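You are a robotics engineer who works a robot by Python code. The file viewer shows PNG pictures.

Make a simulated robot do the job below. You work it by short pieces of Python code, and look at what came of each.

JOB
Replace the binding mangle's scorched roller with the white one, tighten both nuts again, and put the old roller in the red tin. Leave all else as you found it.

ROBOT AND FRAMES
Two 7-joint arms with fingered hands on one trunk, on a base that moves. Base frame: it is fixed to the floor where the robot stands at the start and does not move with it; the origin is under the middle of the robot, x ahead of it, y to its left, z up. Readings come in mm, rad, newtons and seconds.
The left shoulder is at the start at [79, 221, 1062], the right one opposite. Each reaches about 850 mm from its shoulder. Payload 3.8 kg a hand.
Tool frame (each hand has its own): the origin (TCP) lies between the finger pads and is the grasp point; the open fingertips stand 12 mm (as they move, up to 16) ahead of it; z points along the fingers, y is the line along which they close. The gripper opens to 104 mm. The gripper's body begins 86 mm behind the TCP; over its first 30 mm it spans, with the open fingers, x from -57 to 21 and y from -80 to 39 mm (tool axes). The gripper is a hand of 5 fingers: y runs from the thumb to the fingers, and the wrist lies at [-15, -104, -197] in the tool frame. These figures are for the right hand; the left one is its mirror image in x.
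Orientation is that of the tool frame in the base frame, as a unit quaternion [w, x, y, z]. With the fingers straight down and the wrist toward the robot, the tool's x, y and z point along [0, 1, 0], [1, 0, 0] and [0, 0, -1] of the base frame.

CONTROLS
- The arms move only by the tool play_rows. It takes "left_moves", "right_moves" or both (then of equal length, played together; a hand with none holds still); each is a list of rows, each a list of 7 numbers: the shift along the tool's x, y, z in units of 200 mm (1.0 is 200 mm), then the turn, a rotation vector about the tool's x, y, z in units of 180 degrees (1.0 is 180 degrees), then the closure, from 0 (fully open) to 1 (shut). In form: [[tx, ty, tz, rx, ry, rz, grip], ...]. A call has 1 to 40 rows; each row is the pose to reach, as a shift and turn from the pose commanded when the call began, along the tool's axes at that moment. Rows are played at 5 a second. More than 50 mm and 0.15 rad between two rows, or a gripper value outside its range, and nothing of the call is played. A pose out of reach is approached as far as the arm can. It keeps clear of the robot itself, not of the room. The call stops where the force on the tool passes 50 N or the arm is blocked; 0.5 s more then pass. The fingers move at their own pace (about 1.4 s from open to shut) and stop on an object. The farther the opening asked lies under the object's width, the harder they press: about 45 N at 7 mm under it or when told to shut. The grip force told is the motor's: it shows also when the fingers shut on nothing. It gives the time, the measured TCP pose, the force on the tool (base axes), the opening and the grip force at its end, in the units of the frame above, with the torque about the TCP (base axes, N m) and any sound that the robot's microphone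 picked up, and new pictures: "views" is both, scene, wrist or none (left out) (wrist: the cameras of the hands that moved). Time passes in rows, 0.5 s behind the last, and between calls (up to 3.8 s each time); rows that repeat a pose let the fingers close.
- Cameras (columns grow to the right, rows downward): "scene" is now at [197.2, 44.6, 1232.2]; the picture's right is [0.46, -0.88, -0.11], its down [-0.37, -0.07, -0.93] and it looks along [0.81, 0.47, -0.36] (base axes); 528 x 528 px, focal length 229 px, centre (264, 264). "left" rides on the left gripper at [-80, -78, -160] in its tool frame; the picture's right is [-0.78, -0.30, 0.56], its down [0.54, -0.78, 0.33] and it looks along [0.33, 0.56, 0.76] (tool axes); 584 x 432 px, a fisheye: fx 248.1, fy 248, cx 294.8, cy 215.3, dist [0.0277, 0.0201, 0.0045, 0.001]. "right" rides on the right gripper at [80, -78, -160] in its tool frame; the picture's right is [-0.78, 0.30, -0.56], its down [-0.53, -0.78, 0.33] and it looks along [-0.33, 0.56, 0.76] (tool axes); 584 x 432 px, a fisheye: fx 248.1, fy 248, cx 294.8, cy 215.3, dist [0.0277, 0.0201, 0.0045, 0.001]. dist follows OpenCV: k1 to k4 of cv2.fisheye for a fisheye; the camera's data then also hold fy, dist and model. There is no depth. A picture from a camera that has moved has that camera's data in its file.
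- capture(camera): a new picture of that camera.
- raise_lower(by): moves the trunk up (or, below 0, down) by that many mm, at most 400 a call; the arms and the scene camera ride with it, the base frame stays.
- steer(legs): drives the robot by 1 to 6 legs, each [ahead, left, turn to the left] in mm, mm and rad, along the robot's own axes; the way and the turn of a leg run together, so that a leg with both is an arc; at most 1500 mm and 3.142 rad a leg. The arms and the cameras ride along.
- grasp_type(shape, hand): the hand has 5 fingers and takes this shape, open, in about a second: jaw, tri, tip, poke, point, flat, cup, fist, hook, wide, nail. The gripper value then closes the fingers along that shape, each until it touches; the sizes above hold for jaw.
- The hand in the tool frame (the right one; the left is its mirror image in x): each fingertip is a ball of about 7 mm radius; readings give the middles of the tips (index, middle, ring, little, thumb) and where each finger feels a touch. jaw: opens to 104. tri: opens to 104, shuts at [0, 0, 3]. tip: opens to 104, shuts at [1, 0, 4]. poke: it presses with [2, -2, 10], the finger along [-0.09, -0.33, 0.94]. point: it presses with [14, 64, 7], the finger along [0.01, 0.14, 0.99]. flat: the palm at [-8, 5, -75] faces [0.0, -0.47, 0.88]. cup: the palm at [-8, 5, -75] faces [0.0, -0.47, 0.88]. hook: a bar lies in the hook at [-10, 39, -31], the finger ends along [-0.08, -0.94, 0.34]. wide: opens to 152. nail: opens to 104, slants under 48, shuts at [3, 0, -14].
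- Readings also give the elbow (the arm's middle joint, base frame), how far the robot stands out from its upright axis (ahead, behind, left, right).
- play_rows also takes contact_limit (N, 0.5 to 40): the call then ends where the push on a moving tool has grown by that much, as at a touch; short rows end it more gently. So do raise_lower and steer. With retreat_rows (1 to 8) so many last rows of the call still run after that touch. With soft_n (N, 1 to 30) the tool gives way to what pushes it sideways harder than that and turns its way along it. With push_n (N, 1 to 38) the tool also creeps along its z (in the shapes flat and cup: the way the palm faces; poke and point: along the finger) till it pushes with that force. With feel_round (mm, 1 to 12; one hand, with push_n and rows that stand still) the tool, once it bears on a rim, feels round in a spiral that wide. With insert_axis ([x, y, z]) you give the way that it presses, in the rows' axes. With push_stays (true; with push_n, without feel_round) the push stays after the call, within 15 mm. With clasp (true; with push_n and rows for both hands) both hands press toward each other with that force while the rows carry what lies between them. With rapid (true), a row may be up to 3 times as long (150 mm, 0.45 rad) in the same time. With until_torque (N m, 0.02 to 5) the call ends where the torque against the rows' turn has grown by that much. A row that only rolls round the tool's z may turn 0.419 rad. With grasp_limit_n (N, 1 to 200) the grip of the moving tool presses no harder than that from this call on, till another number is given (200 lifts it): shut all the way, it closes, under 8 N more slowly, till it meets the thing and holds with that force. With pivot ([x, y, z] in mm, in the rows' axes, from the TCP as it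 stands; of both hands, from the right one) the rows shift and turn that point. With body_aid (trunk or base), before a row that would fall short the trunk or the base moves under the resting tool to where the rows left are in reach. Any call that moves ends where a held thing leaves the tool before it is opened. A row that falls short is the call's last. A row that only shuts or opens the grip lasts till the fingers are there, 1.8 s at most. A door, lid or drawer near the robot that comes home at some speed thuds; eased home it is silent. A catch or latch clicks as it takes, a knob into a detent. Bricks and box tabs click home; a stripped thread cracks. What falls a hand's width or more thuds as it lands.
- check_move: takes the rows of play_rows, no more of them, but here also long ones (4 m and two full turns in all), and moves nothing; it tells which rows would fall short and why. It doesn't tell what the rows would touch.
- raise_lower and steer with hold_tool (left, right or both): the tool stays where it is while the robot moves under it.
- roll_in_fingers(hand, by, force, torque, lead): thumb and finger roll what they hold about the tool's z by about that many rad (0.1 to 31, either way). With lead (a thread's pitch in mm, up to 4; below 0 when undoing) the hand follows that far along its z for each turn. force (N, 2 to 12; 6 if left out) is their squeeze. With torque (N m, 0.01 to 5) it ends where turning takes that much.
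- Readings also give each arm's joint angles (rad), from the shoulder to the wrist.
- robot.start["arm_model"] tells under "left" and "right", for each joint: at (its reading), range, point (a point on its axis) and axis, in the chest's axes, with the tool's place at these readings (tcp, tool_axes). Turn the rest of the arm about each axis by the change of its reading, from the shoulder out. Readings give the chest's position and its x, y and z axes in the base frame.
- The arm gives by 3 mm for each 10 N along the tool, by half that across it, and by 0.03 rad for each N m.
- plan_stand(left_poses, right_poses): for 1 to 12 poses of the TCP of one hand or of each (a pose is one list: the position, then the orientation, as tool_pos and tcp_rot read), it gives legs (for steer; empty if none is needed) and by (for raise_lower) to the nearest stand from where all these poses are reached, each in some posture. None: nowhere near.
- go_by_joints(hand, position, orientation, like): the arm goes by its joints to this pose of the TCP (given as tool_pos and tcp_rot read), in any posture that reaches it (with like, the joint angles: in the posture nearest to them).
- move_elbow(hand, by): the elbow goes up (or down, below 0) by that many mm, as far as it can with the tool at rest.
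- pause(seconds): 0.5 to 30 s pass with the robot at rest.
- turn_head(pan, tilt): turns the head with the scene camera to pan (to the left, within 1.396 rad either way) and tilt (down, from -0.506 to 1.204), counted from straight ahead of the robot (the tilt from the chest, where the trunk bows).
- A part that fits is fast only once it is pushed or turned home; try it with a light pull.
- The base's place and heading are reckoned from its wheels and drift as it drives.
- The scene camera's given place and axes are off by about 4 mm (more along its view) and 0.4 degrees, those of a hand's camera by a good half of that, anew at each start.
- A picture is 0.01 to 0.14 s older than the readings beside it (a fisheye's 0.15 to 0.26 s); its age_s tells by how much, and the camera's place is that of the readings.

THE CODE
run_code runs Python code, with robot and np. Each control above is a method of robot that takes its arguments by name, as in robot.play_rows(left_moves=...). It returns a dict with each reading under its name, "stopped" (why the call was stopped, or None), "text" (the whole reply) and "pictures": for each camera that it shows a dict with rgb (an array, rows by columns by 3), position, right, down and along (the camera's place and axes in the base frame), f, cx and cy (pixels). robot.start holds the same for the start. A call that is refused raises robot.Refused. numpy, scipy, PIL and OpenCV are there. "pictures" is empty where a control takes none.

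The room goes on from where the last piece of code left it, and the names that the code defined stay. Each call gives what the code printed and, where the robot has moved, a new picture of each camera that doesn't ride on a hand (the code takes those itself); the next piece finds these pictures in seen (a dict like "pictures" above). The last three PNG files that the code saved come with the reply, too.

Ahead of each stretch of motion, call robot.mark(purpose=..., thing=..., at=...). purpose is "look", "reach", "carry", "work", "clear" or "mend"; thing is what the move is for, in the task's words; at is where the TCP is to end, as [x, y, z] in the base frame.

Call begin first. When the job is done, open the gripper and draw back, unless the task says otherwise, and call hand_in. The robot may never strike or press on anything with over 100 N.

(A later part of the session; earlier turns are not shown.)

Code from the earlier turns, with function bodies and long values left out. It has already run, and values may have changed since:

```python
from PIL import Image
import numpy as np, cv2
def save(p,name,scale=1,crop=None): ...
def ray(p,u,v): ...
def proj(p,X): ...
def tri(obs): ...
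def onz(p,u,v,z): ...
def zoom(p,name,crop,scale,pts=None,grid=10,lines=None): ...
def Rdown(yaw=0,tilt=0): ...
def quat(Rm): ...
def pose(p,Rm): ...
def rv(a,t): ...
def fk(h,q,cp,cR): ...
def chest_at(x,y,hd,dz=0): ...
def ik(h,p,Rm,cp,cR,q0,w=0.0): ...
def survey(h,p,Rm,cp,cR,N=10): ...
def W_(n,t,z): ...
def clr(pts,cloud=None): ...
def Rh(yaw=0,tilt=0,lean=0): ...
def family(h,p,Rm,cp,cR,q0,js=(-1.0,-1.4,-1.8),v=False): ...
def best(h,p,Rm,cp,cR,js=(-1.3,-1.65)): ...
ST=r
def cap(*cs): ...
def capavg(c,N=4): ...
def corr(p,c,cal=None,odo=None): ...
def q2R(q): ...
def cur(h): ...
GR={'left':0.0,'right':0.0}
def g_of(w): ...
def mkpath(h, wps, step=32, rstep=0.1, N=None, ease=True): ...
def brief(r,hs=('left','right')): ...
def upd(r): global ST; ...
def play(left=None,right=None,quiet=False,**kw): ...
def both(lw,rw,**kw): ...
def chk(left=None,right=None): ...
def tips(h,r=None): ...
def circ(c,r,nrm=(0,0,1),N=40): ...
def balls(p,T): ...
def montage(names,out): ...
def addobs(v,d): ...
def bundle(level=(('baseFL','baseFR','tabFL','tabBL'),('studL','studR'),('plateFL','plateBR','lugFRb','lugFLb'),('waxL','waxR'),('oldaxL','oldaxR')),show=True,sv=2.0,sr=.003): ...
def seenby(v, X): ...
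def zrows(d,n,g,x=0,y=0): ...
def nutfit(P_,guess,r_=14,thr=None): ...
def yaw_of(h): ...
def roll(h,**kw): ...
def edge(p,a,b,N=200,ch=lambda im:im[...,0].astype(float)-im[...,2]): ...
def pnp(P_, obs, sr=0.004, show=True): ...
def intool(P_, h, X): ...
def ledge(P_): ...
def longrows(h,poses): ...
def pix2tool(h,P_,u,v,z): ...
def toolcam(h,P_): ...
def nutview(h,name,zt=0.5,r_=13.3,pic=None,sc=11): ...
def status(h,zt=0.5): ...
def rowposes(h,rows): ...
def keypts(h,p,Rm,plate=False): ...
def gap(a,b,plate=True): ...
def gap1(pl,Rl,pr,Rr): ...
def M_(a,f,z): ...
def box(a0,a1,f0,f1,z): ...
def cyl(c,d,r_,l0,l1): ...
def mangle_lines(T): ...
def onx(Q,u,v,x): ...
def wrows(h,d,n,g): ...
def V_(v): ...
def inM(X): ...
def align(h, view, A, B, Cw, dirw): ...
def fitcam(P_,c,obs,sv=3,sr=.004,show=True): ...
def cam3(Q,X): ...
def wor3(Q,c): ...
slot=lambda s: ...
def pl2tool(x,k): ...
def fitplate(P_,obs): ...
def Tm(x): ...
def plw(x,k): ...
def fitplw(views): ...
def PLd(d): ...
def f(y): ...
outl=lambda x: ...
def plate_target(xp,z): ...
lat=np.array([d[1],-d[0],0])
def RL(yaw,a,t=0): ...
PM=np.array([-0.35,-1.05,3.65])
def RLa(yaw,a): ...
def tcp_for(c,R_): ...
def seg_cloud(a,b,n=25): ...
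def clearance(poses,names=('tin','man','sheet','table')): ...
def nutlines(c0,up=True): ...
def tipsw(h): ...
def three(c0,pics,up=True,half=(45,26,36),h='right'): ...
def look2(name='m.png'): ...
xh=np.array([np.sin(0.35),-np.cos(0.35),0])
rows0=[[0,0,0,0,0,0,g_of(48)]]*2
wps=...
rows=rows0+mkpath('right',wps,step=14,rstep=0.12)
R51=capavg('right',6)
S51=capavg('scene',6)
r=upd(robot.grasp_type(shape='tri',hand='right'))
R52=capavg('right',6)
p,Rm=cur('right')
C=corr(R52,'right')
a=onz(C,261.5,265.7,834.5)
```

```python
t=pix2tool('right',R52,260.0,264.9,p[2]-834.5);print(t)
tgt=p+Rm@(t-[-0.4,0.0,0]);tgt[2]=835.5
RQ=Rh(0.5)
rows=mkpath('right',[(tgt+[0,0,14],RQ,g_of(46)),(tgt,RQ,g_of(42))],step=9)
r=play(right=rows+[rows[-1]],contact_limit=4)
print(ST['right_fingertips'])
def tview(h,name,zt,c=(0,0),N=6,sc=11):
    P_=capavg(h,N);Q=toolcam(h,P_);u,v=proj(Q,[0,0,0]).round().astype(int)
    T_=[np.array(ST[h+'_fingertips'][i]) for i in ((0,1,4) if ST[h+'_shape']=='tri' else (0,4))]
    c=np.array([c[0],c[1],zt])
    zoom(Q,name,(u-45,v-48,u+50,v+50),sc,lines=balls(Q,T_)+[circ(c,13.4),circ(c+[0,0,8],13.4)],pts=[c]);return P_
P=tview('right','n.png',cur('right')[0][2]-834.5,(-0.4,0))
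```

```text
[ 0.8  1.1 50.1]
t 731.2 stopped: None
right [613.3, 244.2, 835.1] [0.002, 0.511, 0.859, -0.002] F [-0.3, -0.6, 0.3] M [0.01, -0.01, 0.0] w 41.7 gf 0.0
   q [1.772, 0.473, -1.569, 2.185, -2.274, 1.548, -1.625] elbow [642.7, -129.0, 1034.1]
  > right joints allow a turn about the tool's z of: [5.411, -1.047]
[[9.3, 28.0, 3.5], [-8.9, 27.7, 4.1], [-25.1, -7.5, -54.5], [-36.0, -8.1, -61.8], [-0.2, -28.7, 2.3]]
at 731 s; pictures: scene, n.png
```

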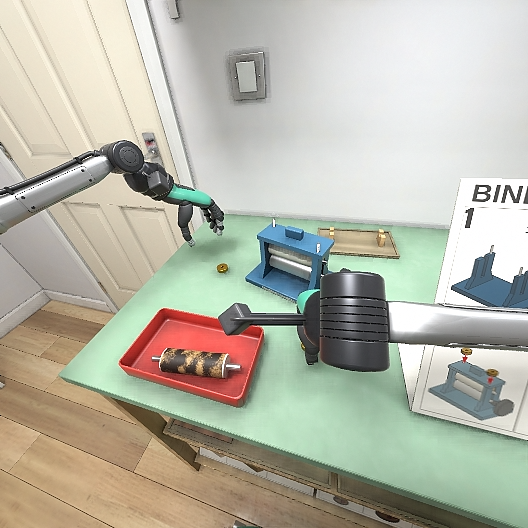

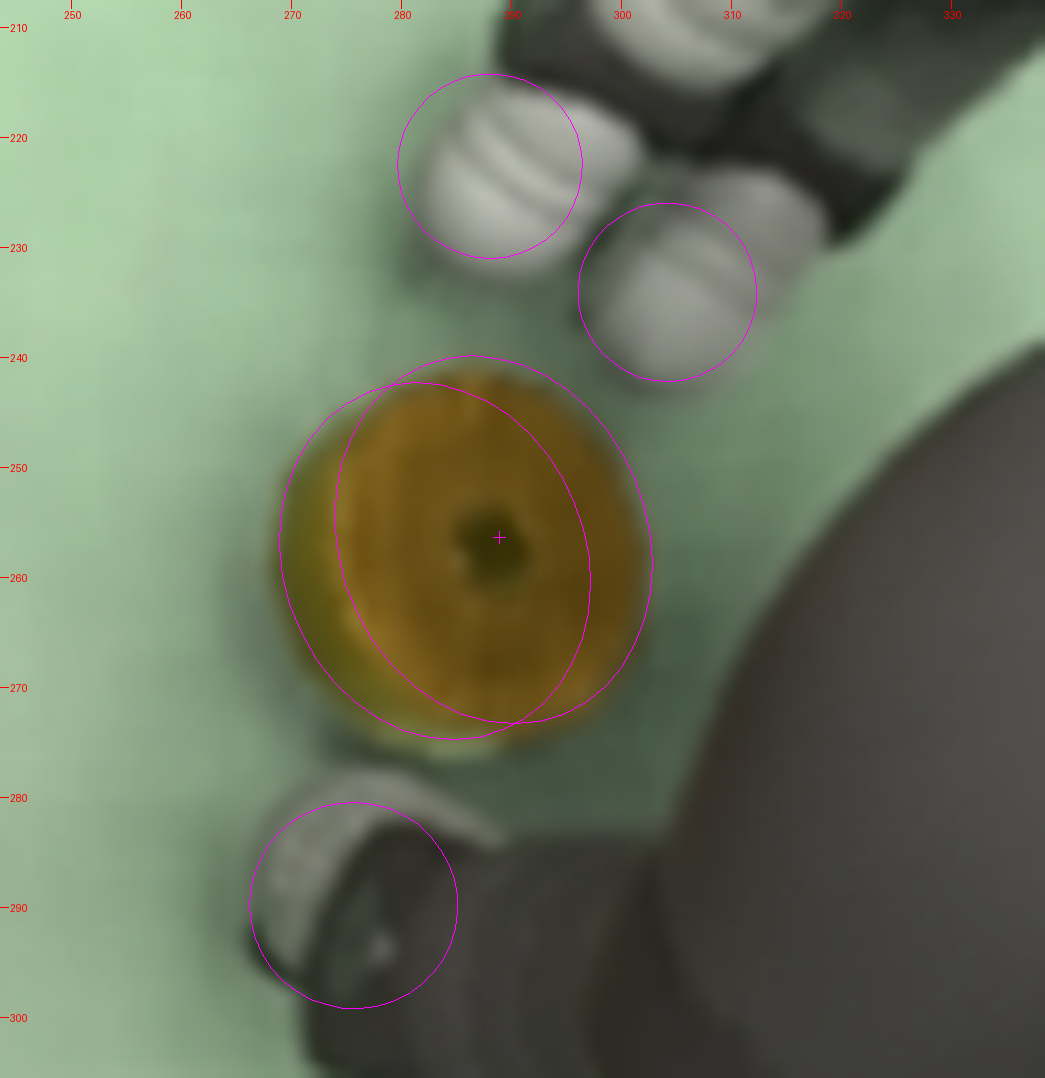

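```python
rows=[[0,-0.4/200,1.8/200,0,0,0,g_of(37)]]+[[0,-0.4/200,1.8/200,0,0,0,1.0]]*4
r=play(right=rows,grasp_limit_n=12)
print(ST['right_fingertips'])
P=tview('right','n.png',cur('right')[0][2]-834.5,(0,0))
```

```text
t 733.5 stopped: None
right [611.8, 243.4, 833.3] [0.002, 0.511, 0.859, -0.002] F [0.2, 0.5, -0.2] M [-0.02, -0.03, 0.0] w 19.2 gf 9.4
   q [1.768, 0.473, -1.574, 2.187, -2.281, 1.548, -1.621] elbow [645.1, -127.2, 1032.1]
  > left_mean force: [-0.08, 0.09, 0.13]
  > right_mean force: [-0.12, 0.02, 0.46]
  > right_touch: [[6.6, 11.6, 4.3], [-7.7, 11.4, 3.3], -, -, [0.2, -13.6, 2.6]]
  > right joints allow a turn about the tool's z of: [5.411, -1.047]
[[7.8, 16.6, 4.2], [-8.7, 16.4, 4.1], [-24.9, -7.1, -62.0], [-35.4, -6.8, -66.7], [0.1, -17.8, 2.9]]
at 733 s; pictures: scene, n.png
```

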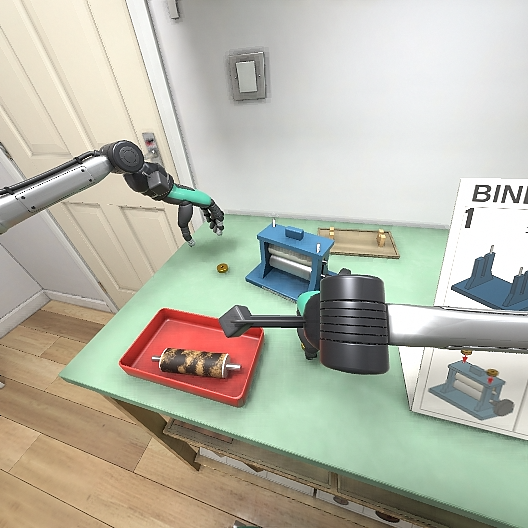

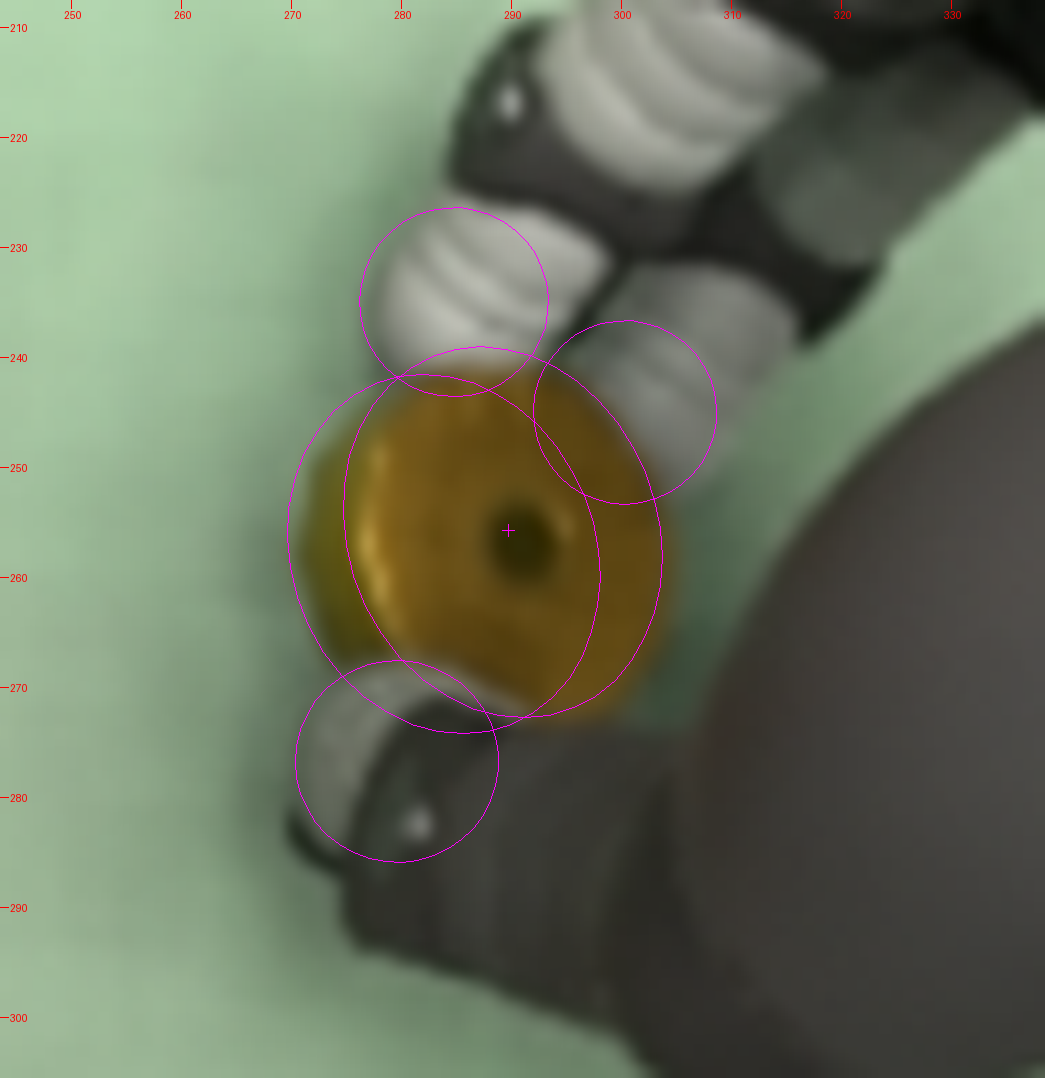

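```python
NTz=-1.2
ntool=pix2tool('right',P,291.3,256.7,NTz);print(ntool)
STR=np.array([729.6,282.2,955.3]);RS=Rh(0.7)
H=STR-RS@np.array([ntool[0],ntool[1],0]);H[2]=971.5
p,Rm=cur('right')
robot.mark(purpose='carry',thing='right nut',at=[float(H[0]),float(H[1]),956.0])
rows=mkpath('right',[(p+[0,0,25],RQ,1.0),([632,250,935],Rh(0.57),1.0),([680,268,982],Rh(0.66),1.0),(H+[-6,-2,8],RS,1.0),(H,RS,1.0)],step=22)
print(len(rows));clearance(rowposes('right',rows))
r=play(right=rows+[rows[-1]]*3)
print(ST['right_fingertips'])
def views3(h='right',N=8):
    p,Rm=cur(h);o='left' if h=='right' else 'right'
    A=capavg(h,N);B=capavg(o,N);S_=capavg('scene',N)
    Q=toolcam(h,A);u,v=proj(Q,[0,0,10]).round().astype(int);zoom(Q,'a.png',(u-35,v-30,u+35,v+30),15)
    for nm,P_,hf,fn in ((o,B,26,'b.png'),('scene',S_,17,'c.png')):
        Cc=corr(P_,nm);u,v=proj(Cc,p-[0,0,12]).round().astype(int);zoom(Cc,fn,(u-hf,v-hf,u+hf,v+hf),int(500/hf))
    return A,B,S_
R53,L53,S53=views3()
```

```text
[-1.6 -0.  -1.2]
15
tin [68, 69, 68, 70, 78, 89, 101, 114, 128, 140, 146, 153, 159, 162, 160]
man [42, 45, 47, 48, 47, 43, 44, 45, 41, 35, 25, 19, 20, 24, 24]
sheet [85, 86, 88, 90, 91, 92, 92, 92, 91, 89, 85, 75, 69, 67, 65]
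table [37, 48, 61, 77, 95, 113, 130, 147, 164, 175, 177, 176, 175, 174, 167]
t 737.2 stopped: None
right [730.6, 283.0, 971.6] [0.0, 0.422, 0.906, 0.001] F [0.5, 0.2, 0.0] M [0.01, -0.01, -0.03] w 19.6 gf 11.9
   q [1.927, 0.419, -1.337, 1.698, -1.95, 1.414, -2.26] elbow [641.1, -114.4, 1084.3]
  > left_mean force: [-0.17, 0.23, 0.0]
  > right_mean force: [0.09, 0.2, -0.13]
  > right_touch: [[6.0, 11.0, 4.2], [-8.6, 11.6, 4.1], -, -, [-0.3, -13.1, 3.0]]
  > right joints allow a turn about the tool's z of: [1.92, -0.524]
[[8.9, 15.1, 4.0], [-8.7, 16.4, 4.1], [-25.8, -3.9, -66.1], [-36.9, -6.3, -69.5], [0.1, -18.1, 3.0]]
at 737 s; pictures: scene, a.png, b.png, c.png
```

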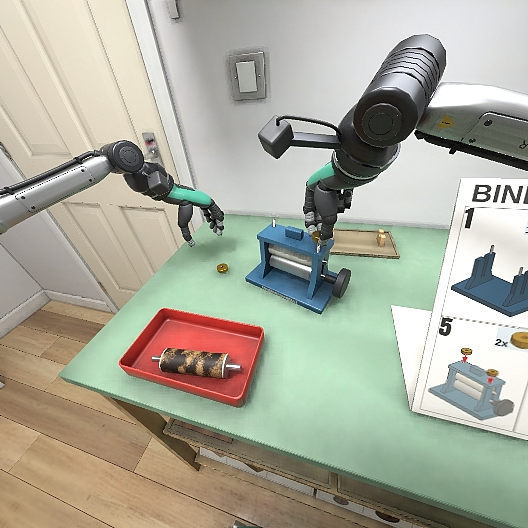

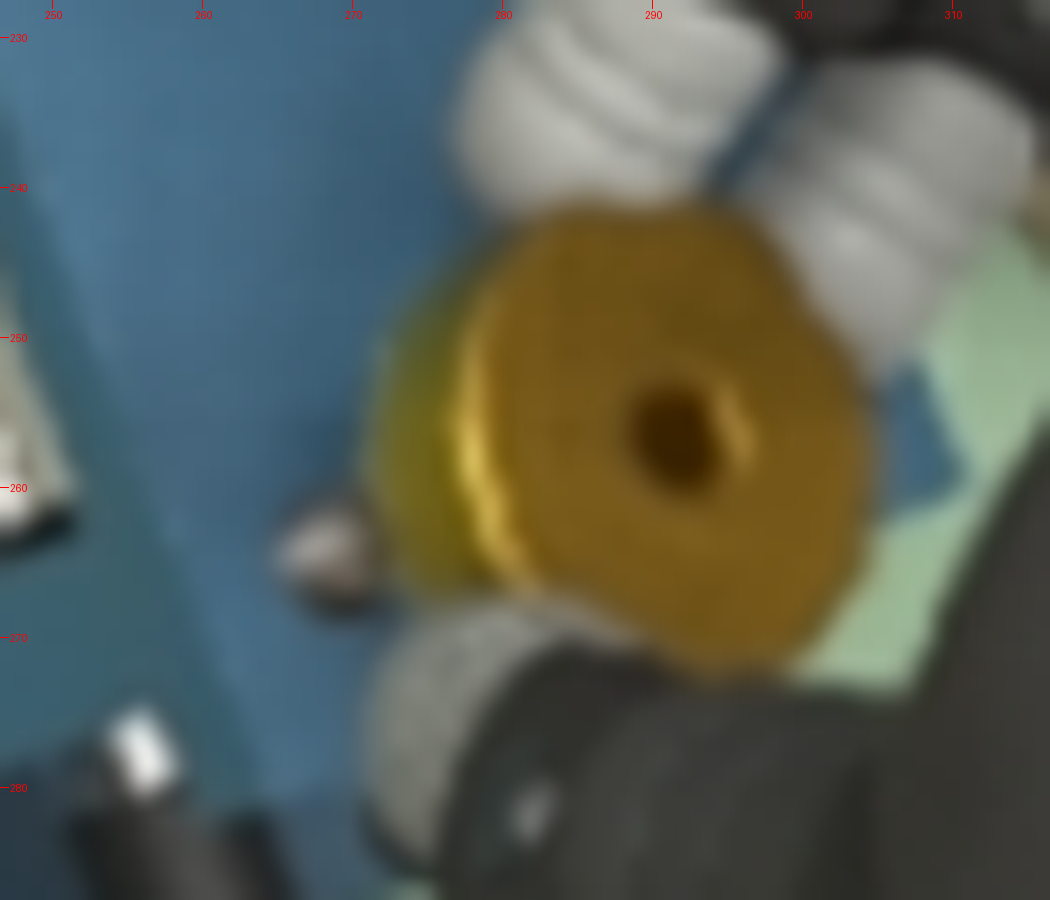

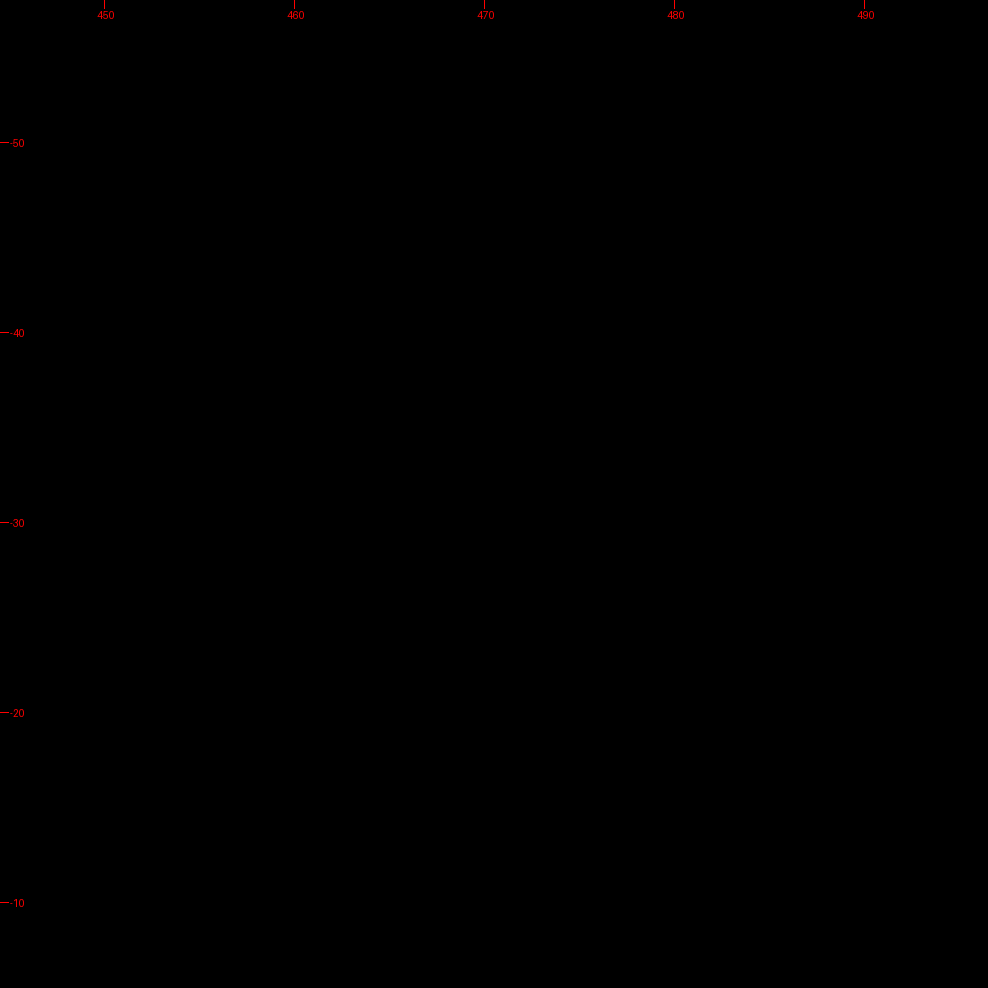

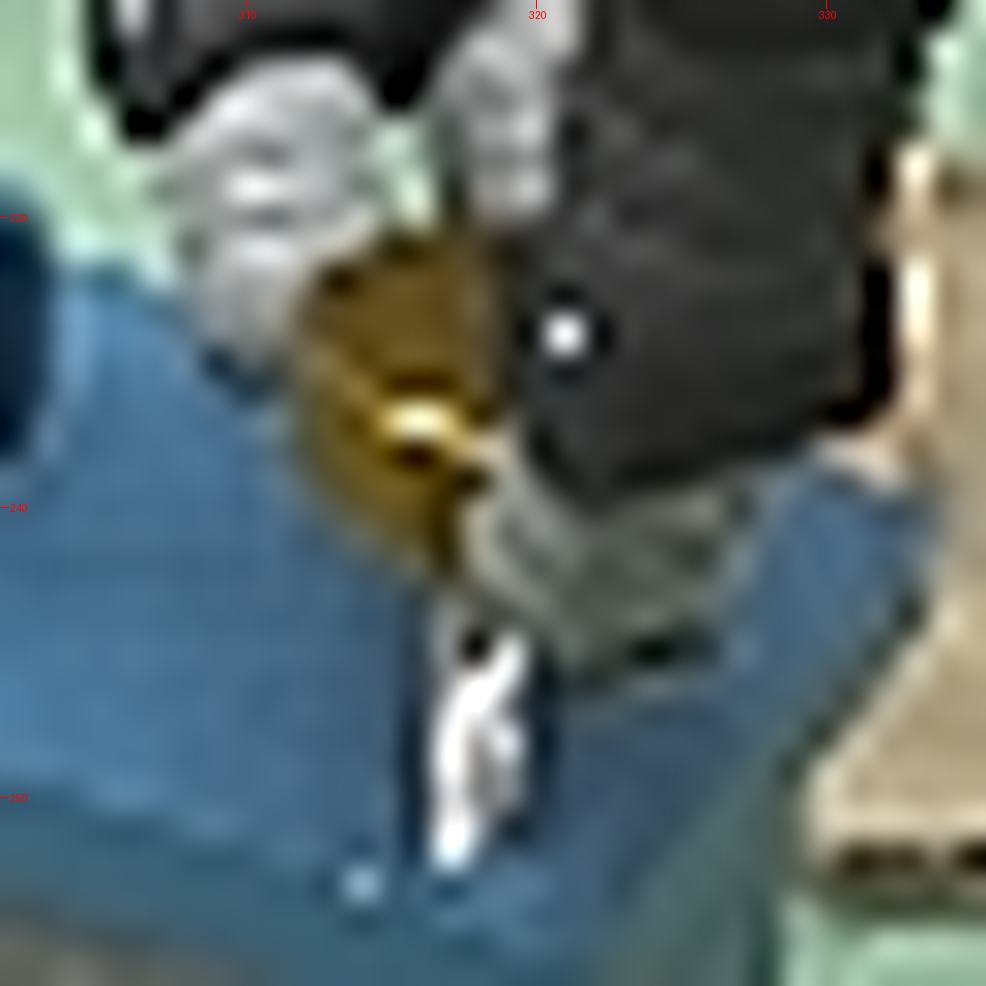

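```python
p,Rm=cur('right');C=corr(R53,'right');Q=toolcam('right',R53)
nt=pix2tool('right',R53,291.5,256.5,-1.2);print(nt,'reading in pic frame',intool(C,'right',p).round(1))
for z in (31,32.3,33.5): 
    d=pix2tool('right',R53,268.9,264.4,z)-nt;print(z,d.round(1),'scene-lateral',(Rm@d)@lat)
zoom(Q,'a.png',(258,232,312,280),19,lines=[circ(nt,13.4),circ(nt+[0,0,8],13.4),circ(nt,3.2),circ(nt+[0,0,33.5],3.6)],pts=[nt])
zoom(C,'w.png',(190,110,320,320),6)
```

```text
[-1.7  0.2 -1.2] reading in pic frame [-2.7  0.7  0.3]
31 [ 2.1 -1.9 32.2] scene-lateral -1.3324189157706738
32.3 [ 1.5 -1.4 33.5] scene-lateral -0.9515434843066046
33.5 [ 1.  -0.9 34.7] scene-lateral -0.6639756461350819
at 737 s; pictures: a.png, w.png
```

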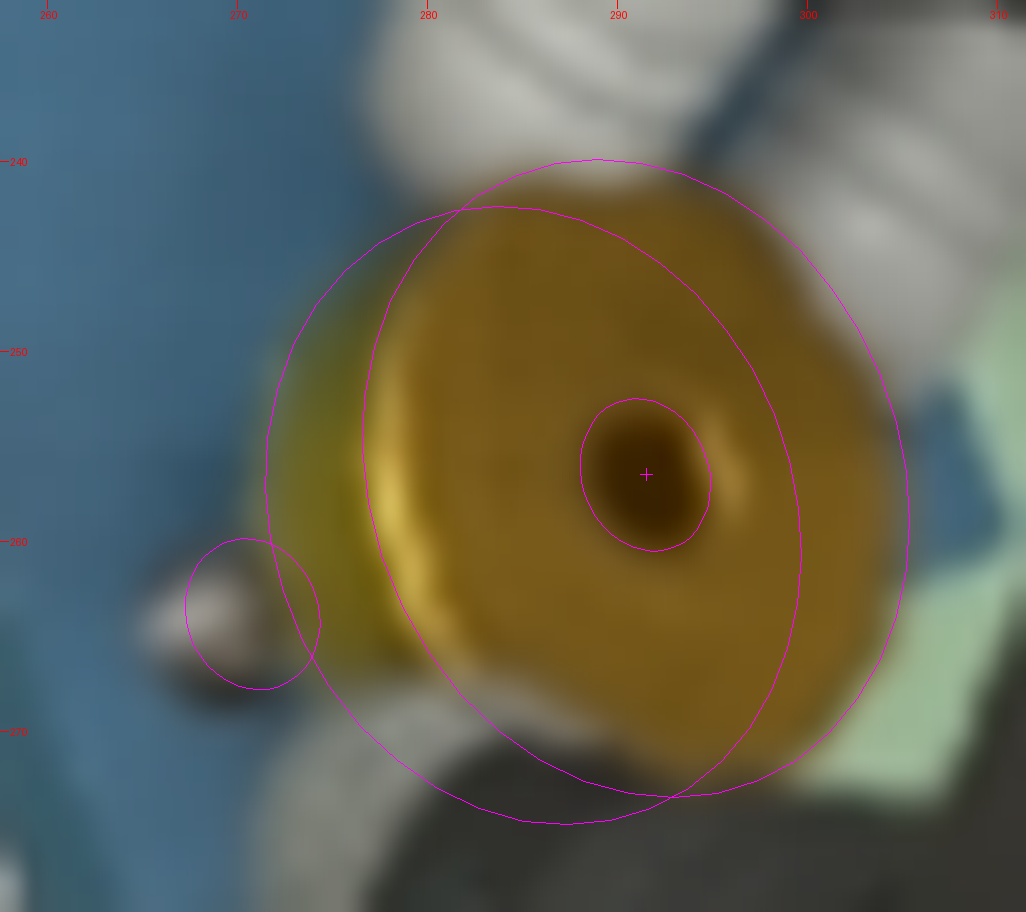

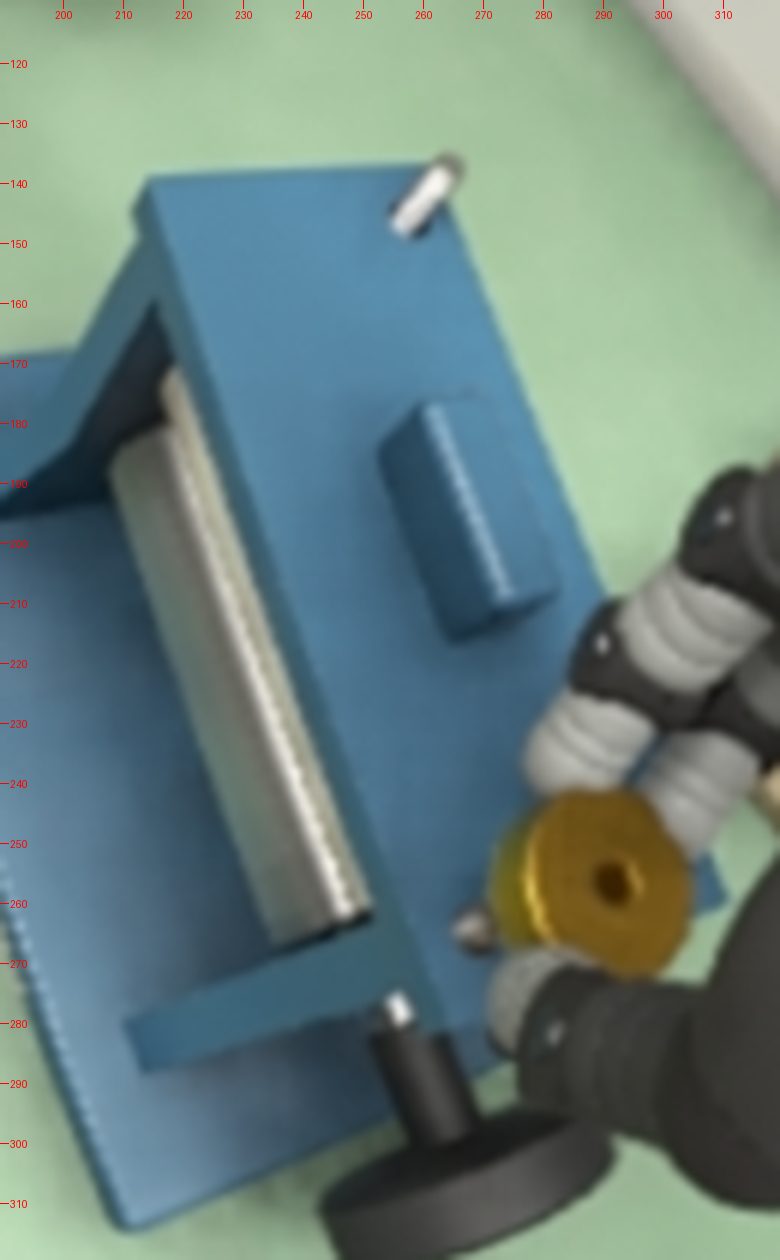

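```python
dx,dy=0.7,-0.6
seq=[(0.6,1.2),(1,2.4)]+[(1,z) for z in np.arange(3.5,17.1,1.0)]
rows=[[dx*a/200,dy*a/200,z/200,0,0,0,1.0] for a,z in seq]
r=play(right=rows,contact_limit=3)
print(ST['right_fingertips'])
def v2(h='right',N=6):
    p,Rm=cur(h);A=capavg(h,N);S_=capavg('scene',N)
    Q=toolcam(h,A);u,v=proj(Q,[0,0,8]).round().astype(int);zoom(Q,'a.png',(u-35,v-33,u+35,v+33),11)
    Cc=corr(S_,'scene');u,v=proj(Cc,p-[0,0,8]).round().astype(int);zoom(Cc,'b.png',(u-16,v-16,u+16,v+16),22)
    montage(['a.png','b.png'],'m.png');import os;os.remove('a.png');os.remove('b.png');return A,S_
R54,S54=v2()
```

```text
t 740.9 stopped: stopped in row 16 (right hand): the force on the tool changed by as much as was asked; the commanded pose now lies on the row's line, as far along as the tool got
right [729.6, 283.8, 958.9] [0.0, 0.422, 0.906, 0.001] F [-0.9, 1.6, -0.8] M [0.01, 0.03, 0.01] w 19.6 gf 12.1
   q [1.906, 0.428, -1.353, 1.717, -1.97, 1.395, -2.246] elbow [641.4, -114.1, 1076.1]
  > right_touch: [[5.4, 11.2, 3.2], [-7.9, 11.3, 3.3], -, -, [-0.2, -13.4, 2.7]]
  > right joints allow a turn about the tool's z of: [2.094, -0.524]
  > stopped in row 16 (right hand): the force on the tool changed by as much as was asked; the commanded pose now lies on the row's line, as far along as the tool got
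[[7.7, 15.0, 3.3], [-8.7, 16.4, 4.1], [-25.8, -3.9, -66.1], [-36.9, -6.3, -69.5], [0.1, -18.1, 3.0]]
at 741 s; pictures: scene, m.png
```

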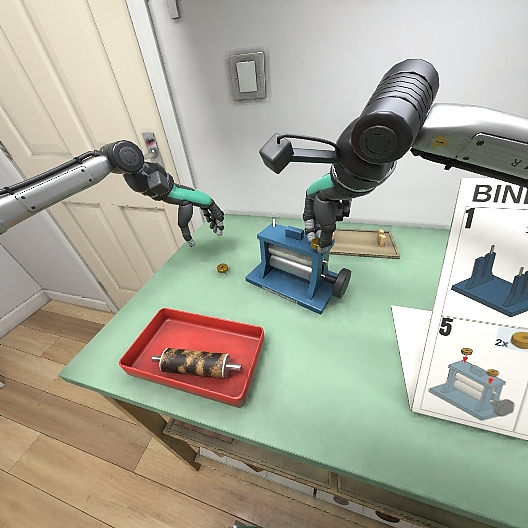

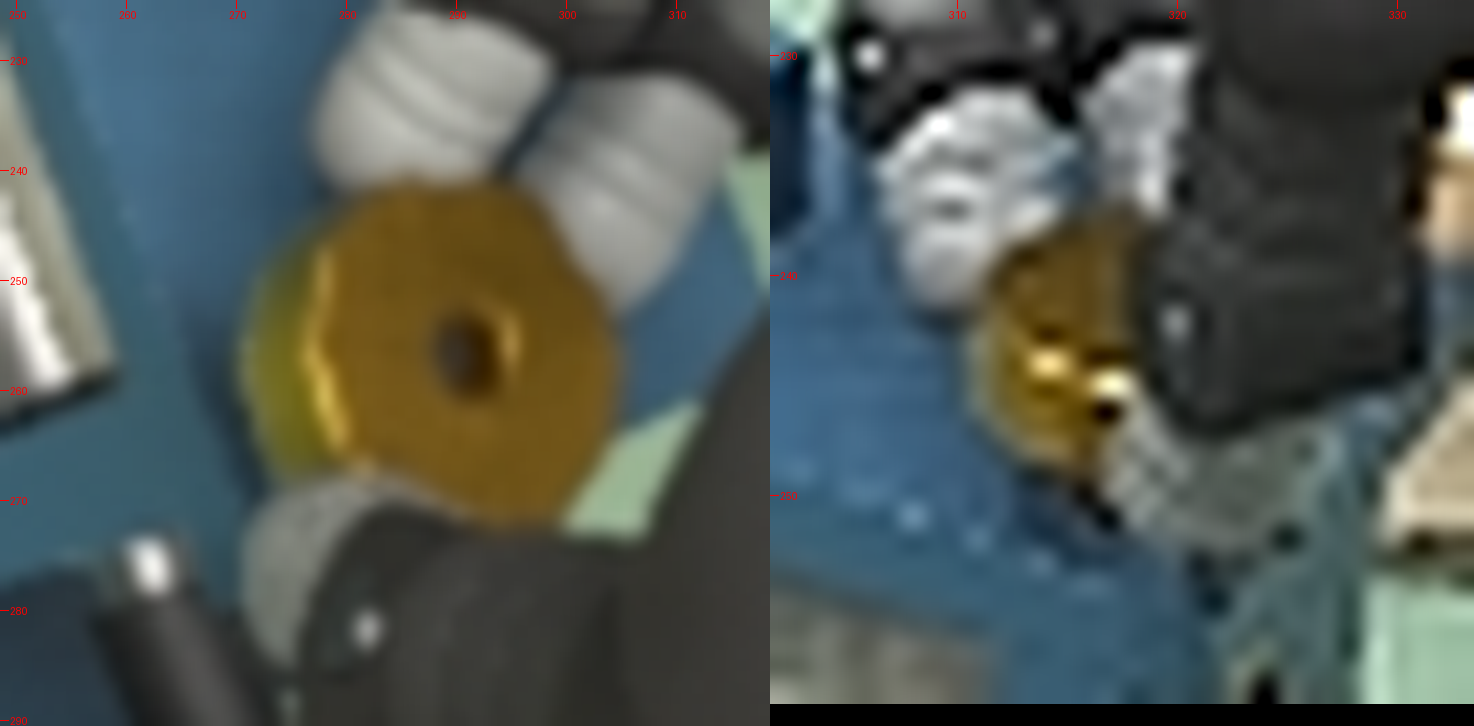

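```python
robot.mark(purpose='work',thing='right nut',at=[729.6,283.8,956.0])
rows=[[0.3/200,0,z/200,0,0,0,1.0] for z in (0.8,1.6,2.4,3.2,4.0,4.8)]
r=play(right=rows,contact_limit=4.5)
R55,S55=v2()
print(intool(corr(R55,'right'),'right',cur('right')[0]).round(1))
```

```text
t 742.5 stopped: None
right [729.7, 284.7, 953.7] [0.001, 0.422, 0.906, 0.001] F [0.2, 4.0, 2.6] M [-0.04, 0.02, -0.02] w 19.6 gf 12.0
   q [1.902, 0.428, -1.358, 1.723, -1.977, 1.389, -2.241] elbow [643.0, -116.4, 1076.4]
  > right_touch: [[6.3, 12.8, 3.4], [-7.4, 11.9, 3.7], -, -, [-1.0, -12.8, 2.6]]
  > right joints allow a turn about the tool's z of: [2.094, -0.524]
[-1.5  1.8  1. ]
at 742 s; pictures: scene, m.png
```

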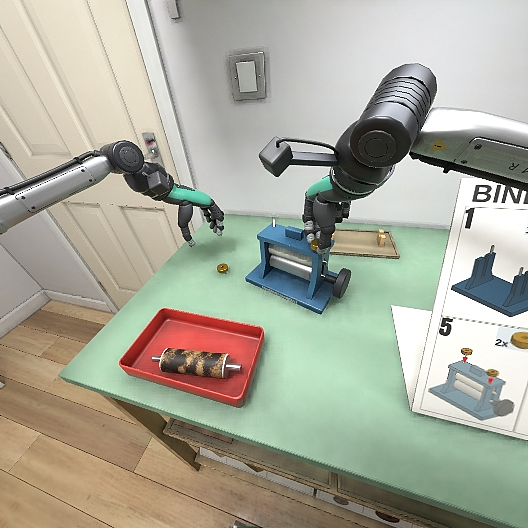

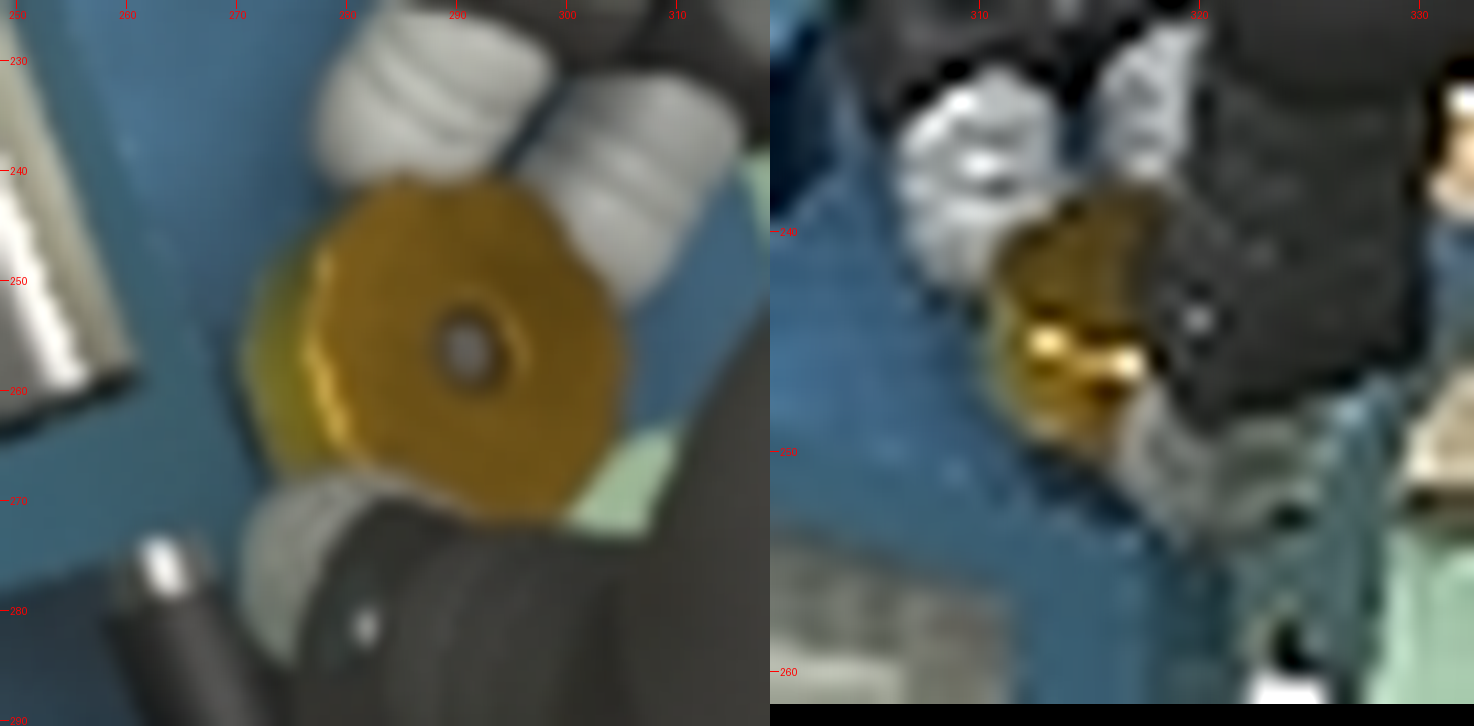

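```python
robot.mark(purpose='work',thing='right nut',at=[729.7,284.0,955.0])
g=g_of(36)
rows=[[0,0,0,0,0,0,g]]+[[0,0,-z/200,0,0,0,g_of(w)] for z,w in ((3,40),(10,50),(18,62),(23,74),(24,80))]
r=play(right=rows)
r=upd(robot.grasp_type(shape='tip',hand='right'));GR['right']=0.0;brief(r,['right'])
R56=capavg('right',8);S56=capavg('scene',8);p,Rm=cur('right')
Q=toolcam('right',R56);zoom(Q,'a.png',(245,228,310,290),16)
zoom(corr(S56,'scene'),'b.png',(302,228,336,262),28)
```

```text
t 745.4 stopped: None
right [729.6, 283.2, 977.1] [0.0, 0.422, 0.906, 0.001] F [0.5, -0.2, 0.2] M [-0.01, -0.03, 0.0] w 80.4 gf 0.1
   q [1.937, 0.414, -1.332, 1.693, -1.941, 1.421, -2.262] elbow [642.1, -108.4, 1087.5]
  > right joints allow a turn about the tool's z of: [1.92, -0.524]
t 746.3 stopped: None
right [729.5, 283.2, 977.0] [0.0, 0.422, 0.906, 0.001] F [-0.1, -0.8, -0.5] M [-0.01, -0.01, -0.01] w 101.6 gf 0.0
   q [1.937, 0.414, -1.332, 1.693, -1.941, 1.421, -2.262] elbow [642.1, -108.4, 1087.5]
at 746 s; pictures: scene, a.png, b.png
```

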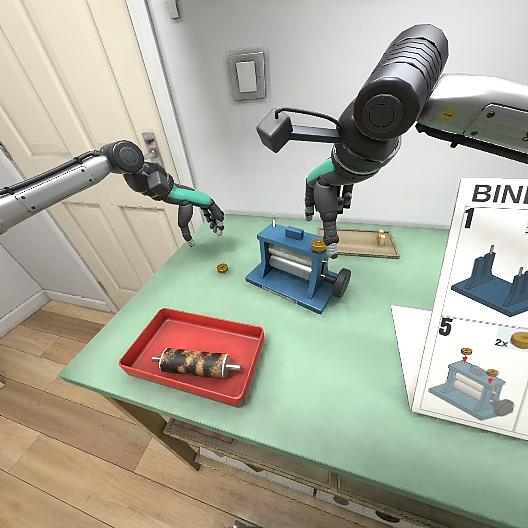

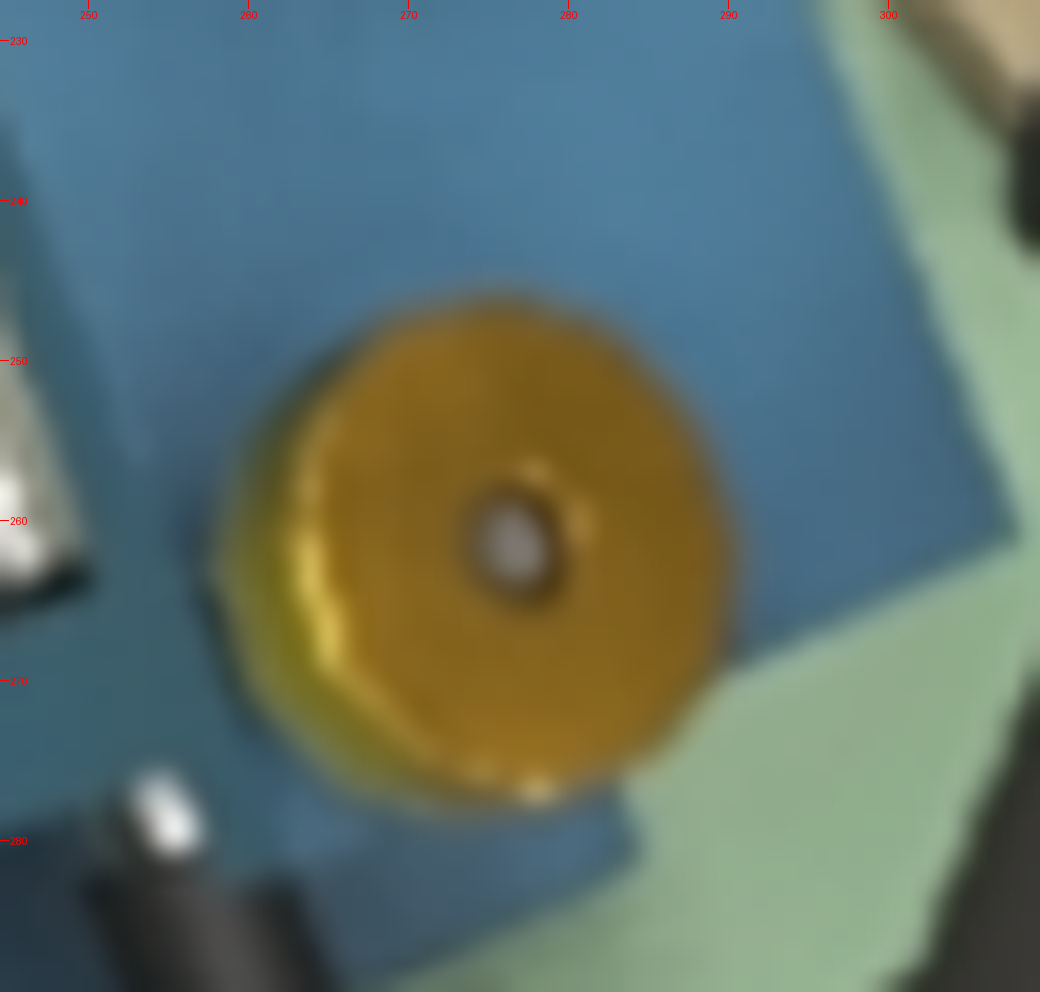

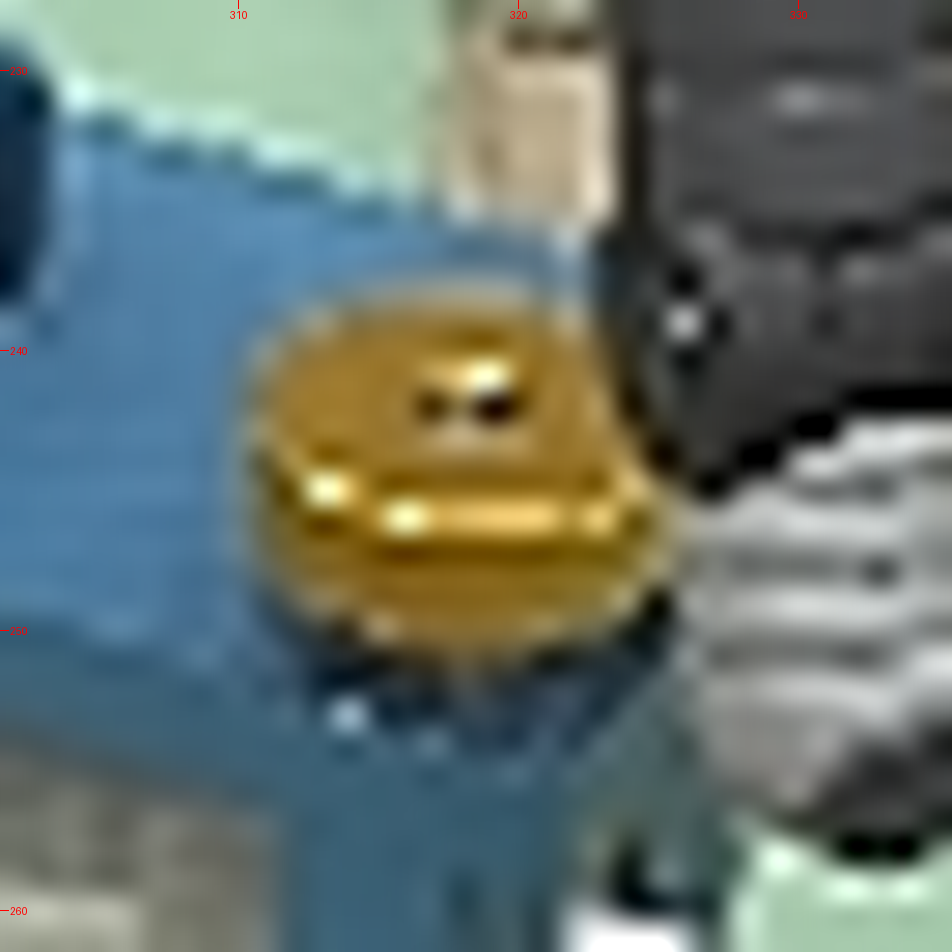

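```python
t=pix2tool('right',R56,277.0,261.5,22.3);print(t)
d=t-np.array([-0.35,-0.6,-0.6]);print(d)
g=g_of(34)
seq=[(0.2,0.0,70),(0.5,0.08,50),(0.8,0.25,40),(1,0.5,36),(1,0.75,34),(1,0.93,34),(1,1,34),(1,1,34)]
rows=[[d[0]*a/200,d[1]*a/200,d[2]*b/200,0,0,0,g_of(w)] for a,b,w in seq]
r=play(right=rows,contact_limit=4)
print(ST['right_fingertips'])
P=tview('right','n.png',-0.6,(-0.35,-0.6))
```

```text
[-2.1  0.8 22.3]
[-1.75  1.4  22.9 ]
t 748.5 stopped: None
right [731.3, 282.9, 955.3] [0.001, 0.422, 0.906, 0.0] F [-0.2, -0.5, -0.1] M [0.03, 0.01, -0.03] w 31.8 gf 0.0
   q [1.902, 0.429, -1.358, 1.717, -1.976, 1.389, -2.248] elbow [642.2, -116.6, 1074.0]
  > right joints allow a turn about the tool's z of: [2.094, -0.524]
[[0.7, 24.1, 4.2], [-9.8, -3.7, -46.5], [-25.1, -6.4, -54.9], [-35.4, -8.0, -61.6], [0.9, -25.3, 2.5]]
at 749 s; pictures: scene, n.png
```

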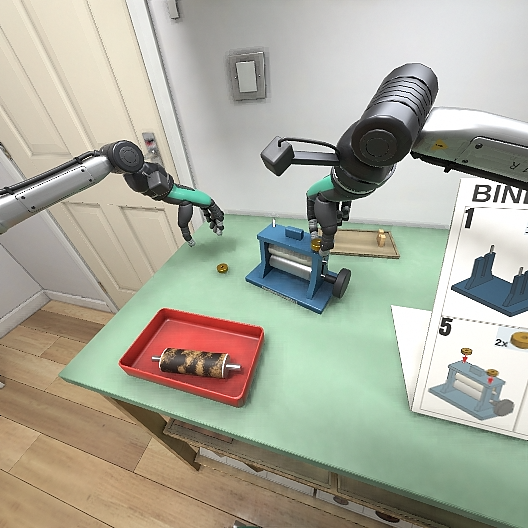

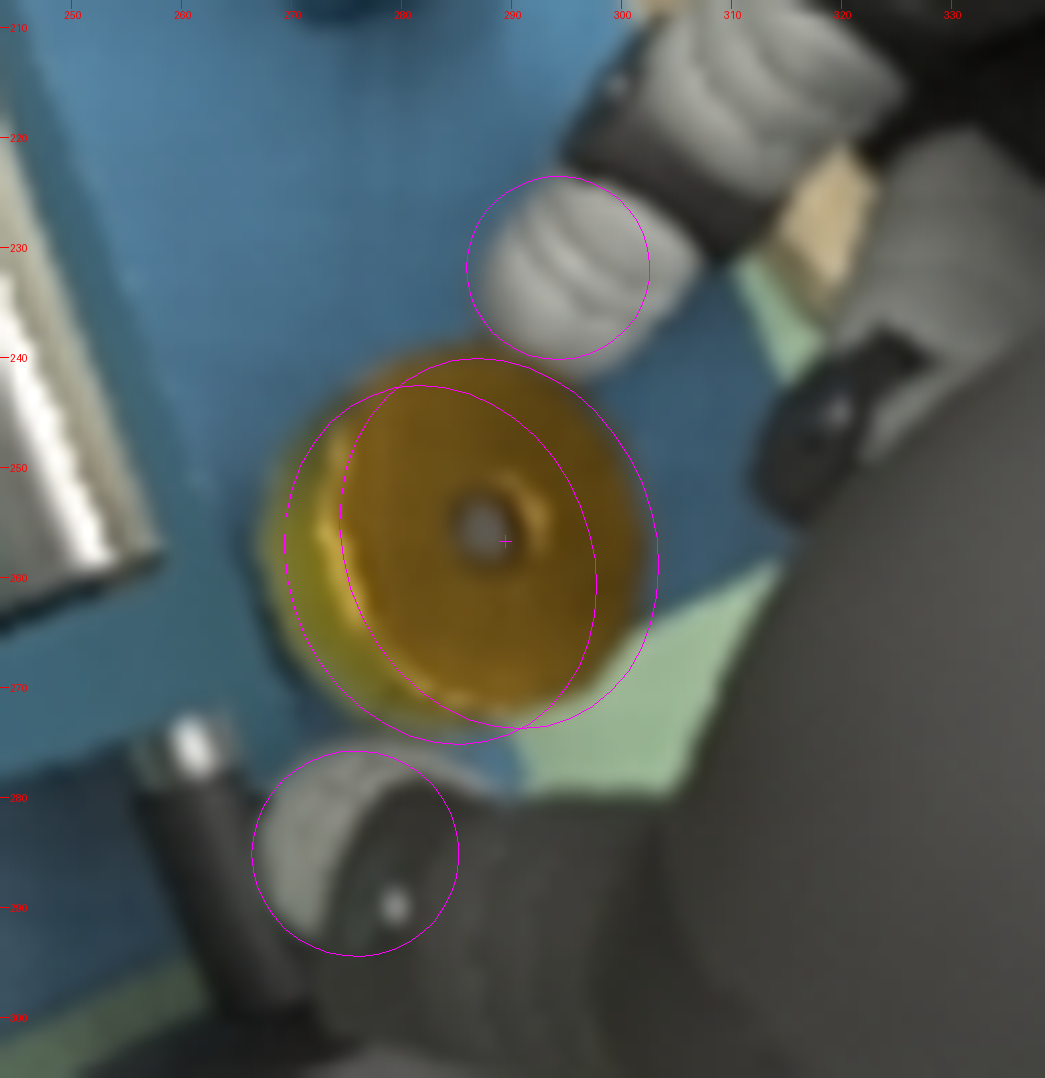

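```python
r=play(right=[[1.2/200,0.8/200,0.5/200,0,0,0,GR['right']]]*2,grasp_limit_n=200,quiet=True)
robot.mark(purpose='work',thing='right nut',at=[731.0,284.0,950.5])
r=roll('right',by=31,force=6,lead=1.0,torque=0.12)
print(r['text'][:0]);print({k:r[k] for k in r if k not in ('text','pictures') and ('roll' in k or 'stroke' in k or 'stop' in k)})
P=tview('right','n.png',-0.6,(-0.35,-0.6))
```

```text
t 810.8 stopped: None
right [729.9, 283.5, 951.1] [0.0, 0.422, 0.906, 0.001] F [0.0, 1.3, 0.7] M [0.0, -0.02, 0.01] w 29.5 gf 0.1
   q [1.897, 0.428, -1.363, 1.719, -1.983, 1.382, -2.243] elbow [640.6, -115.7, 1075.4]
  > left_mean force: [0.18, 0.07, -0.08]
  > right_mean force: [0.58, 0.35, 0.0]
  > right_touch: [[2.8, 23.3, 13.5], -, -, -, -]
  > fingers rolled: 23.003
  > strokes: 30
   yaw 0.699 wall 83.7

{'stopped': None, 'fingers rolled': 23.003, 'strokes': 30}
at 811 s; pictures: scene, n.png
```

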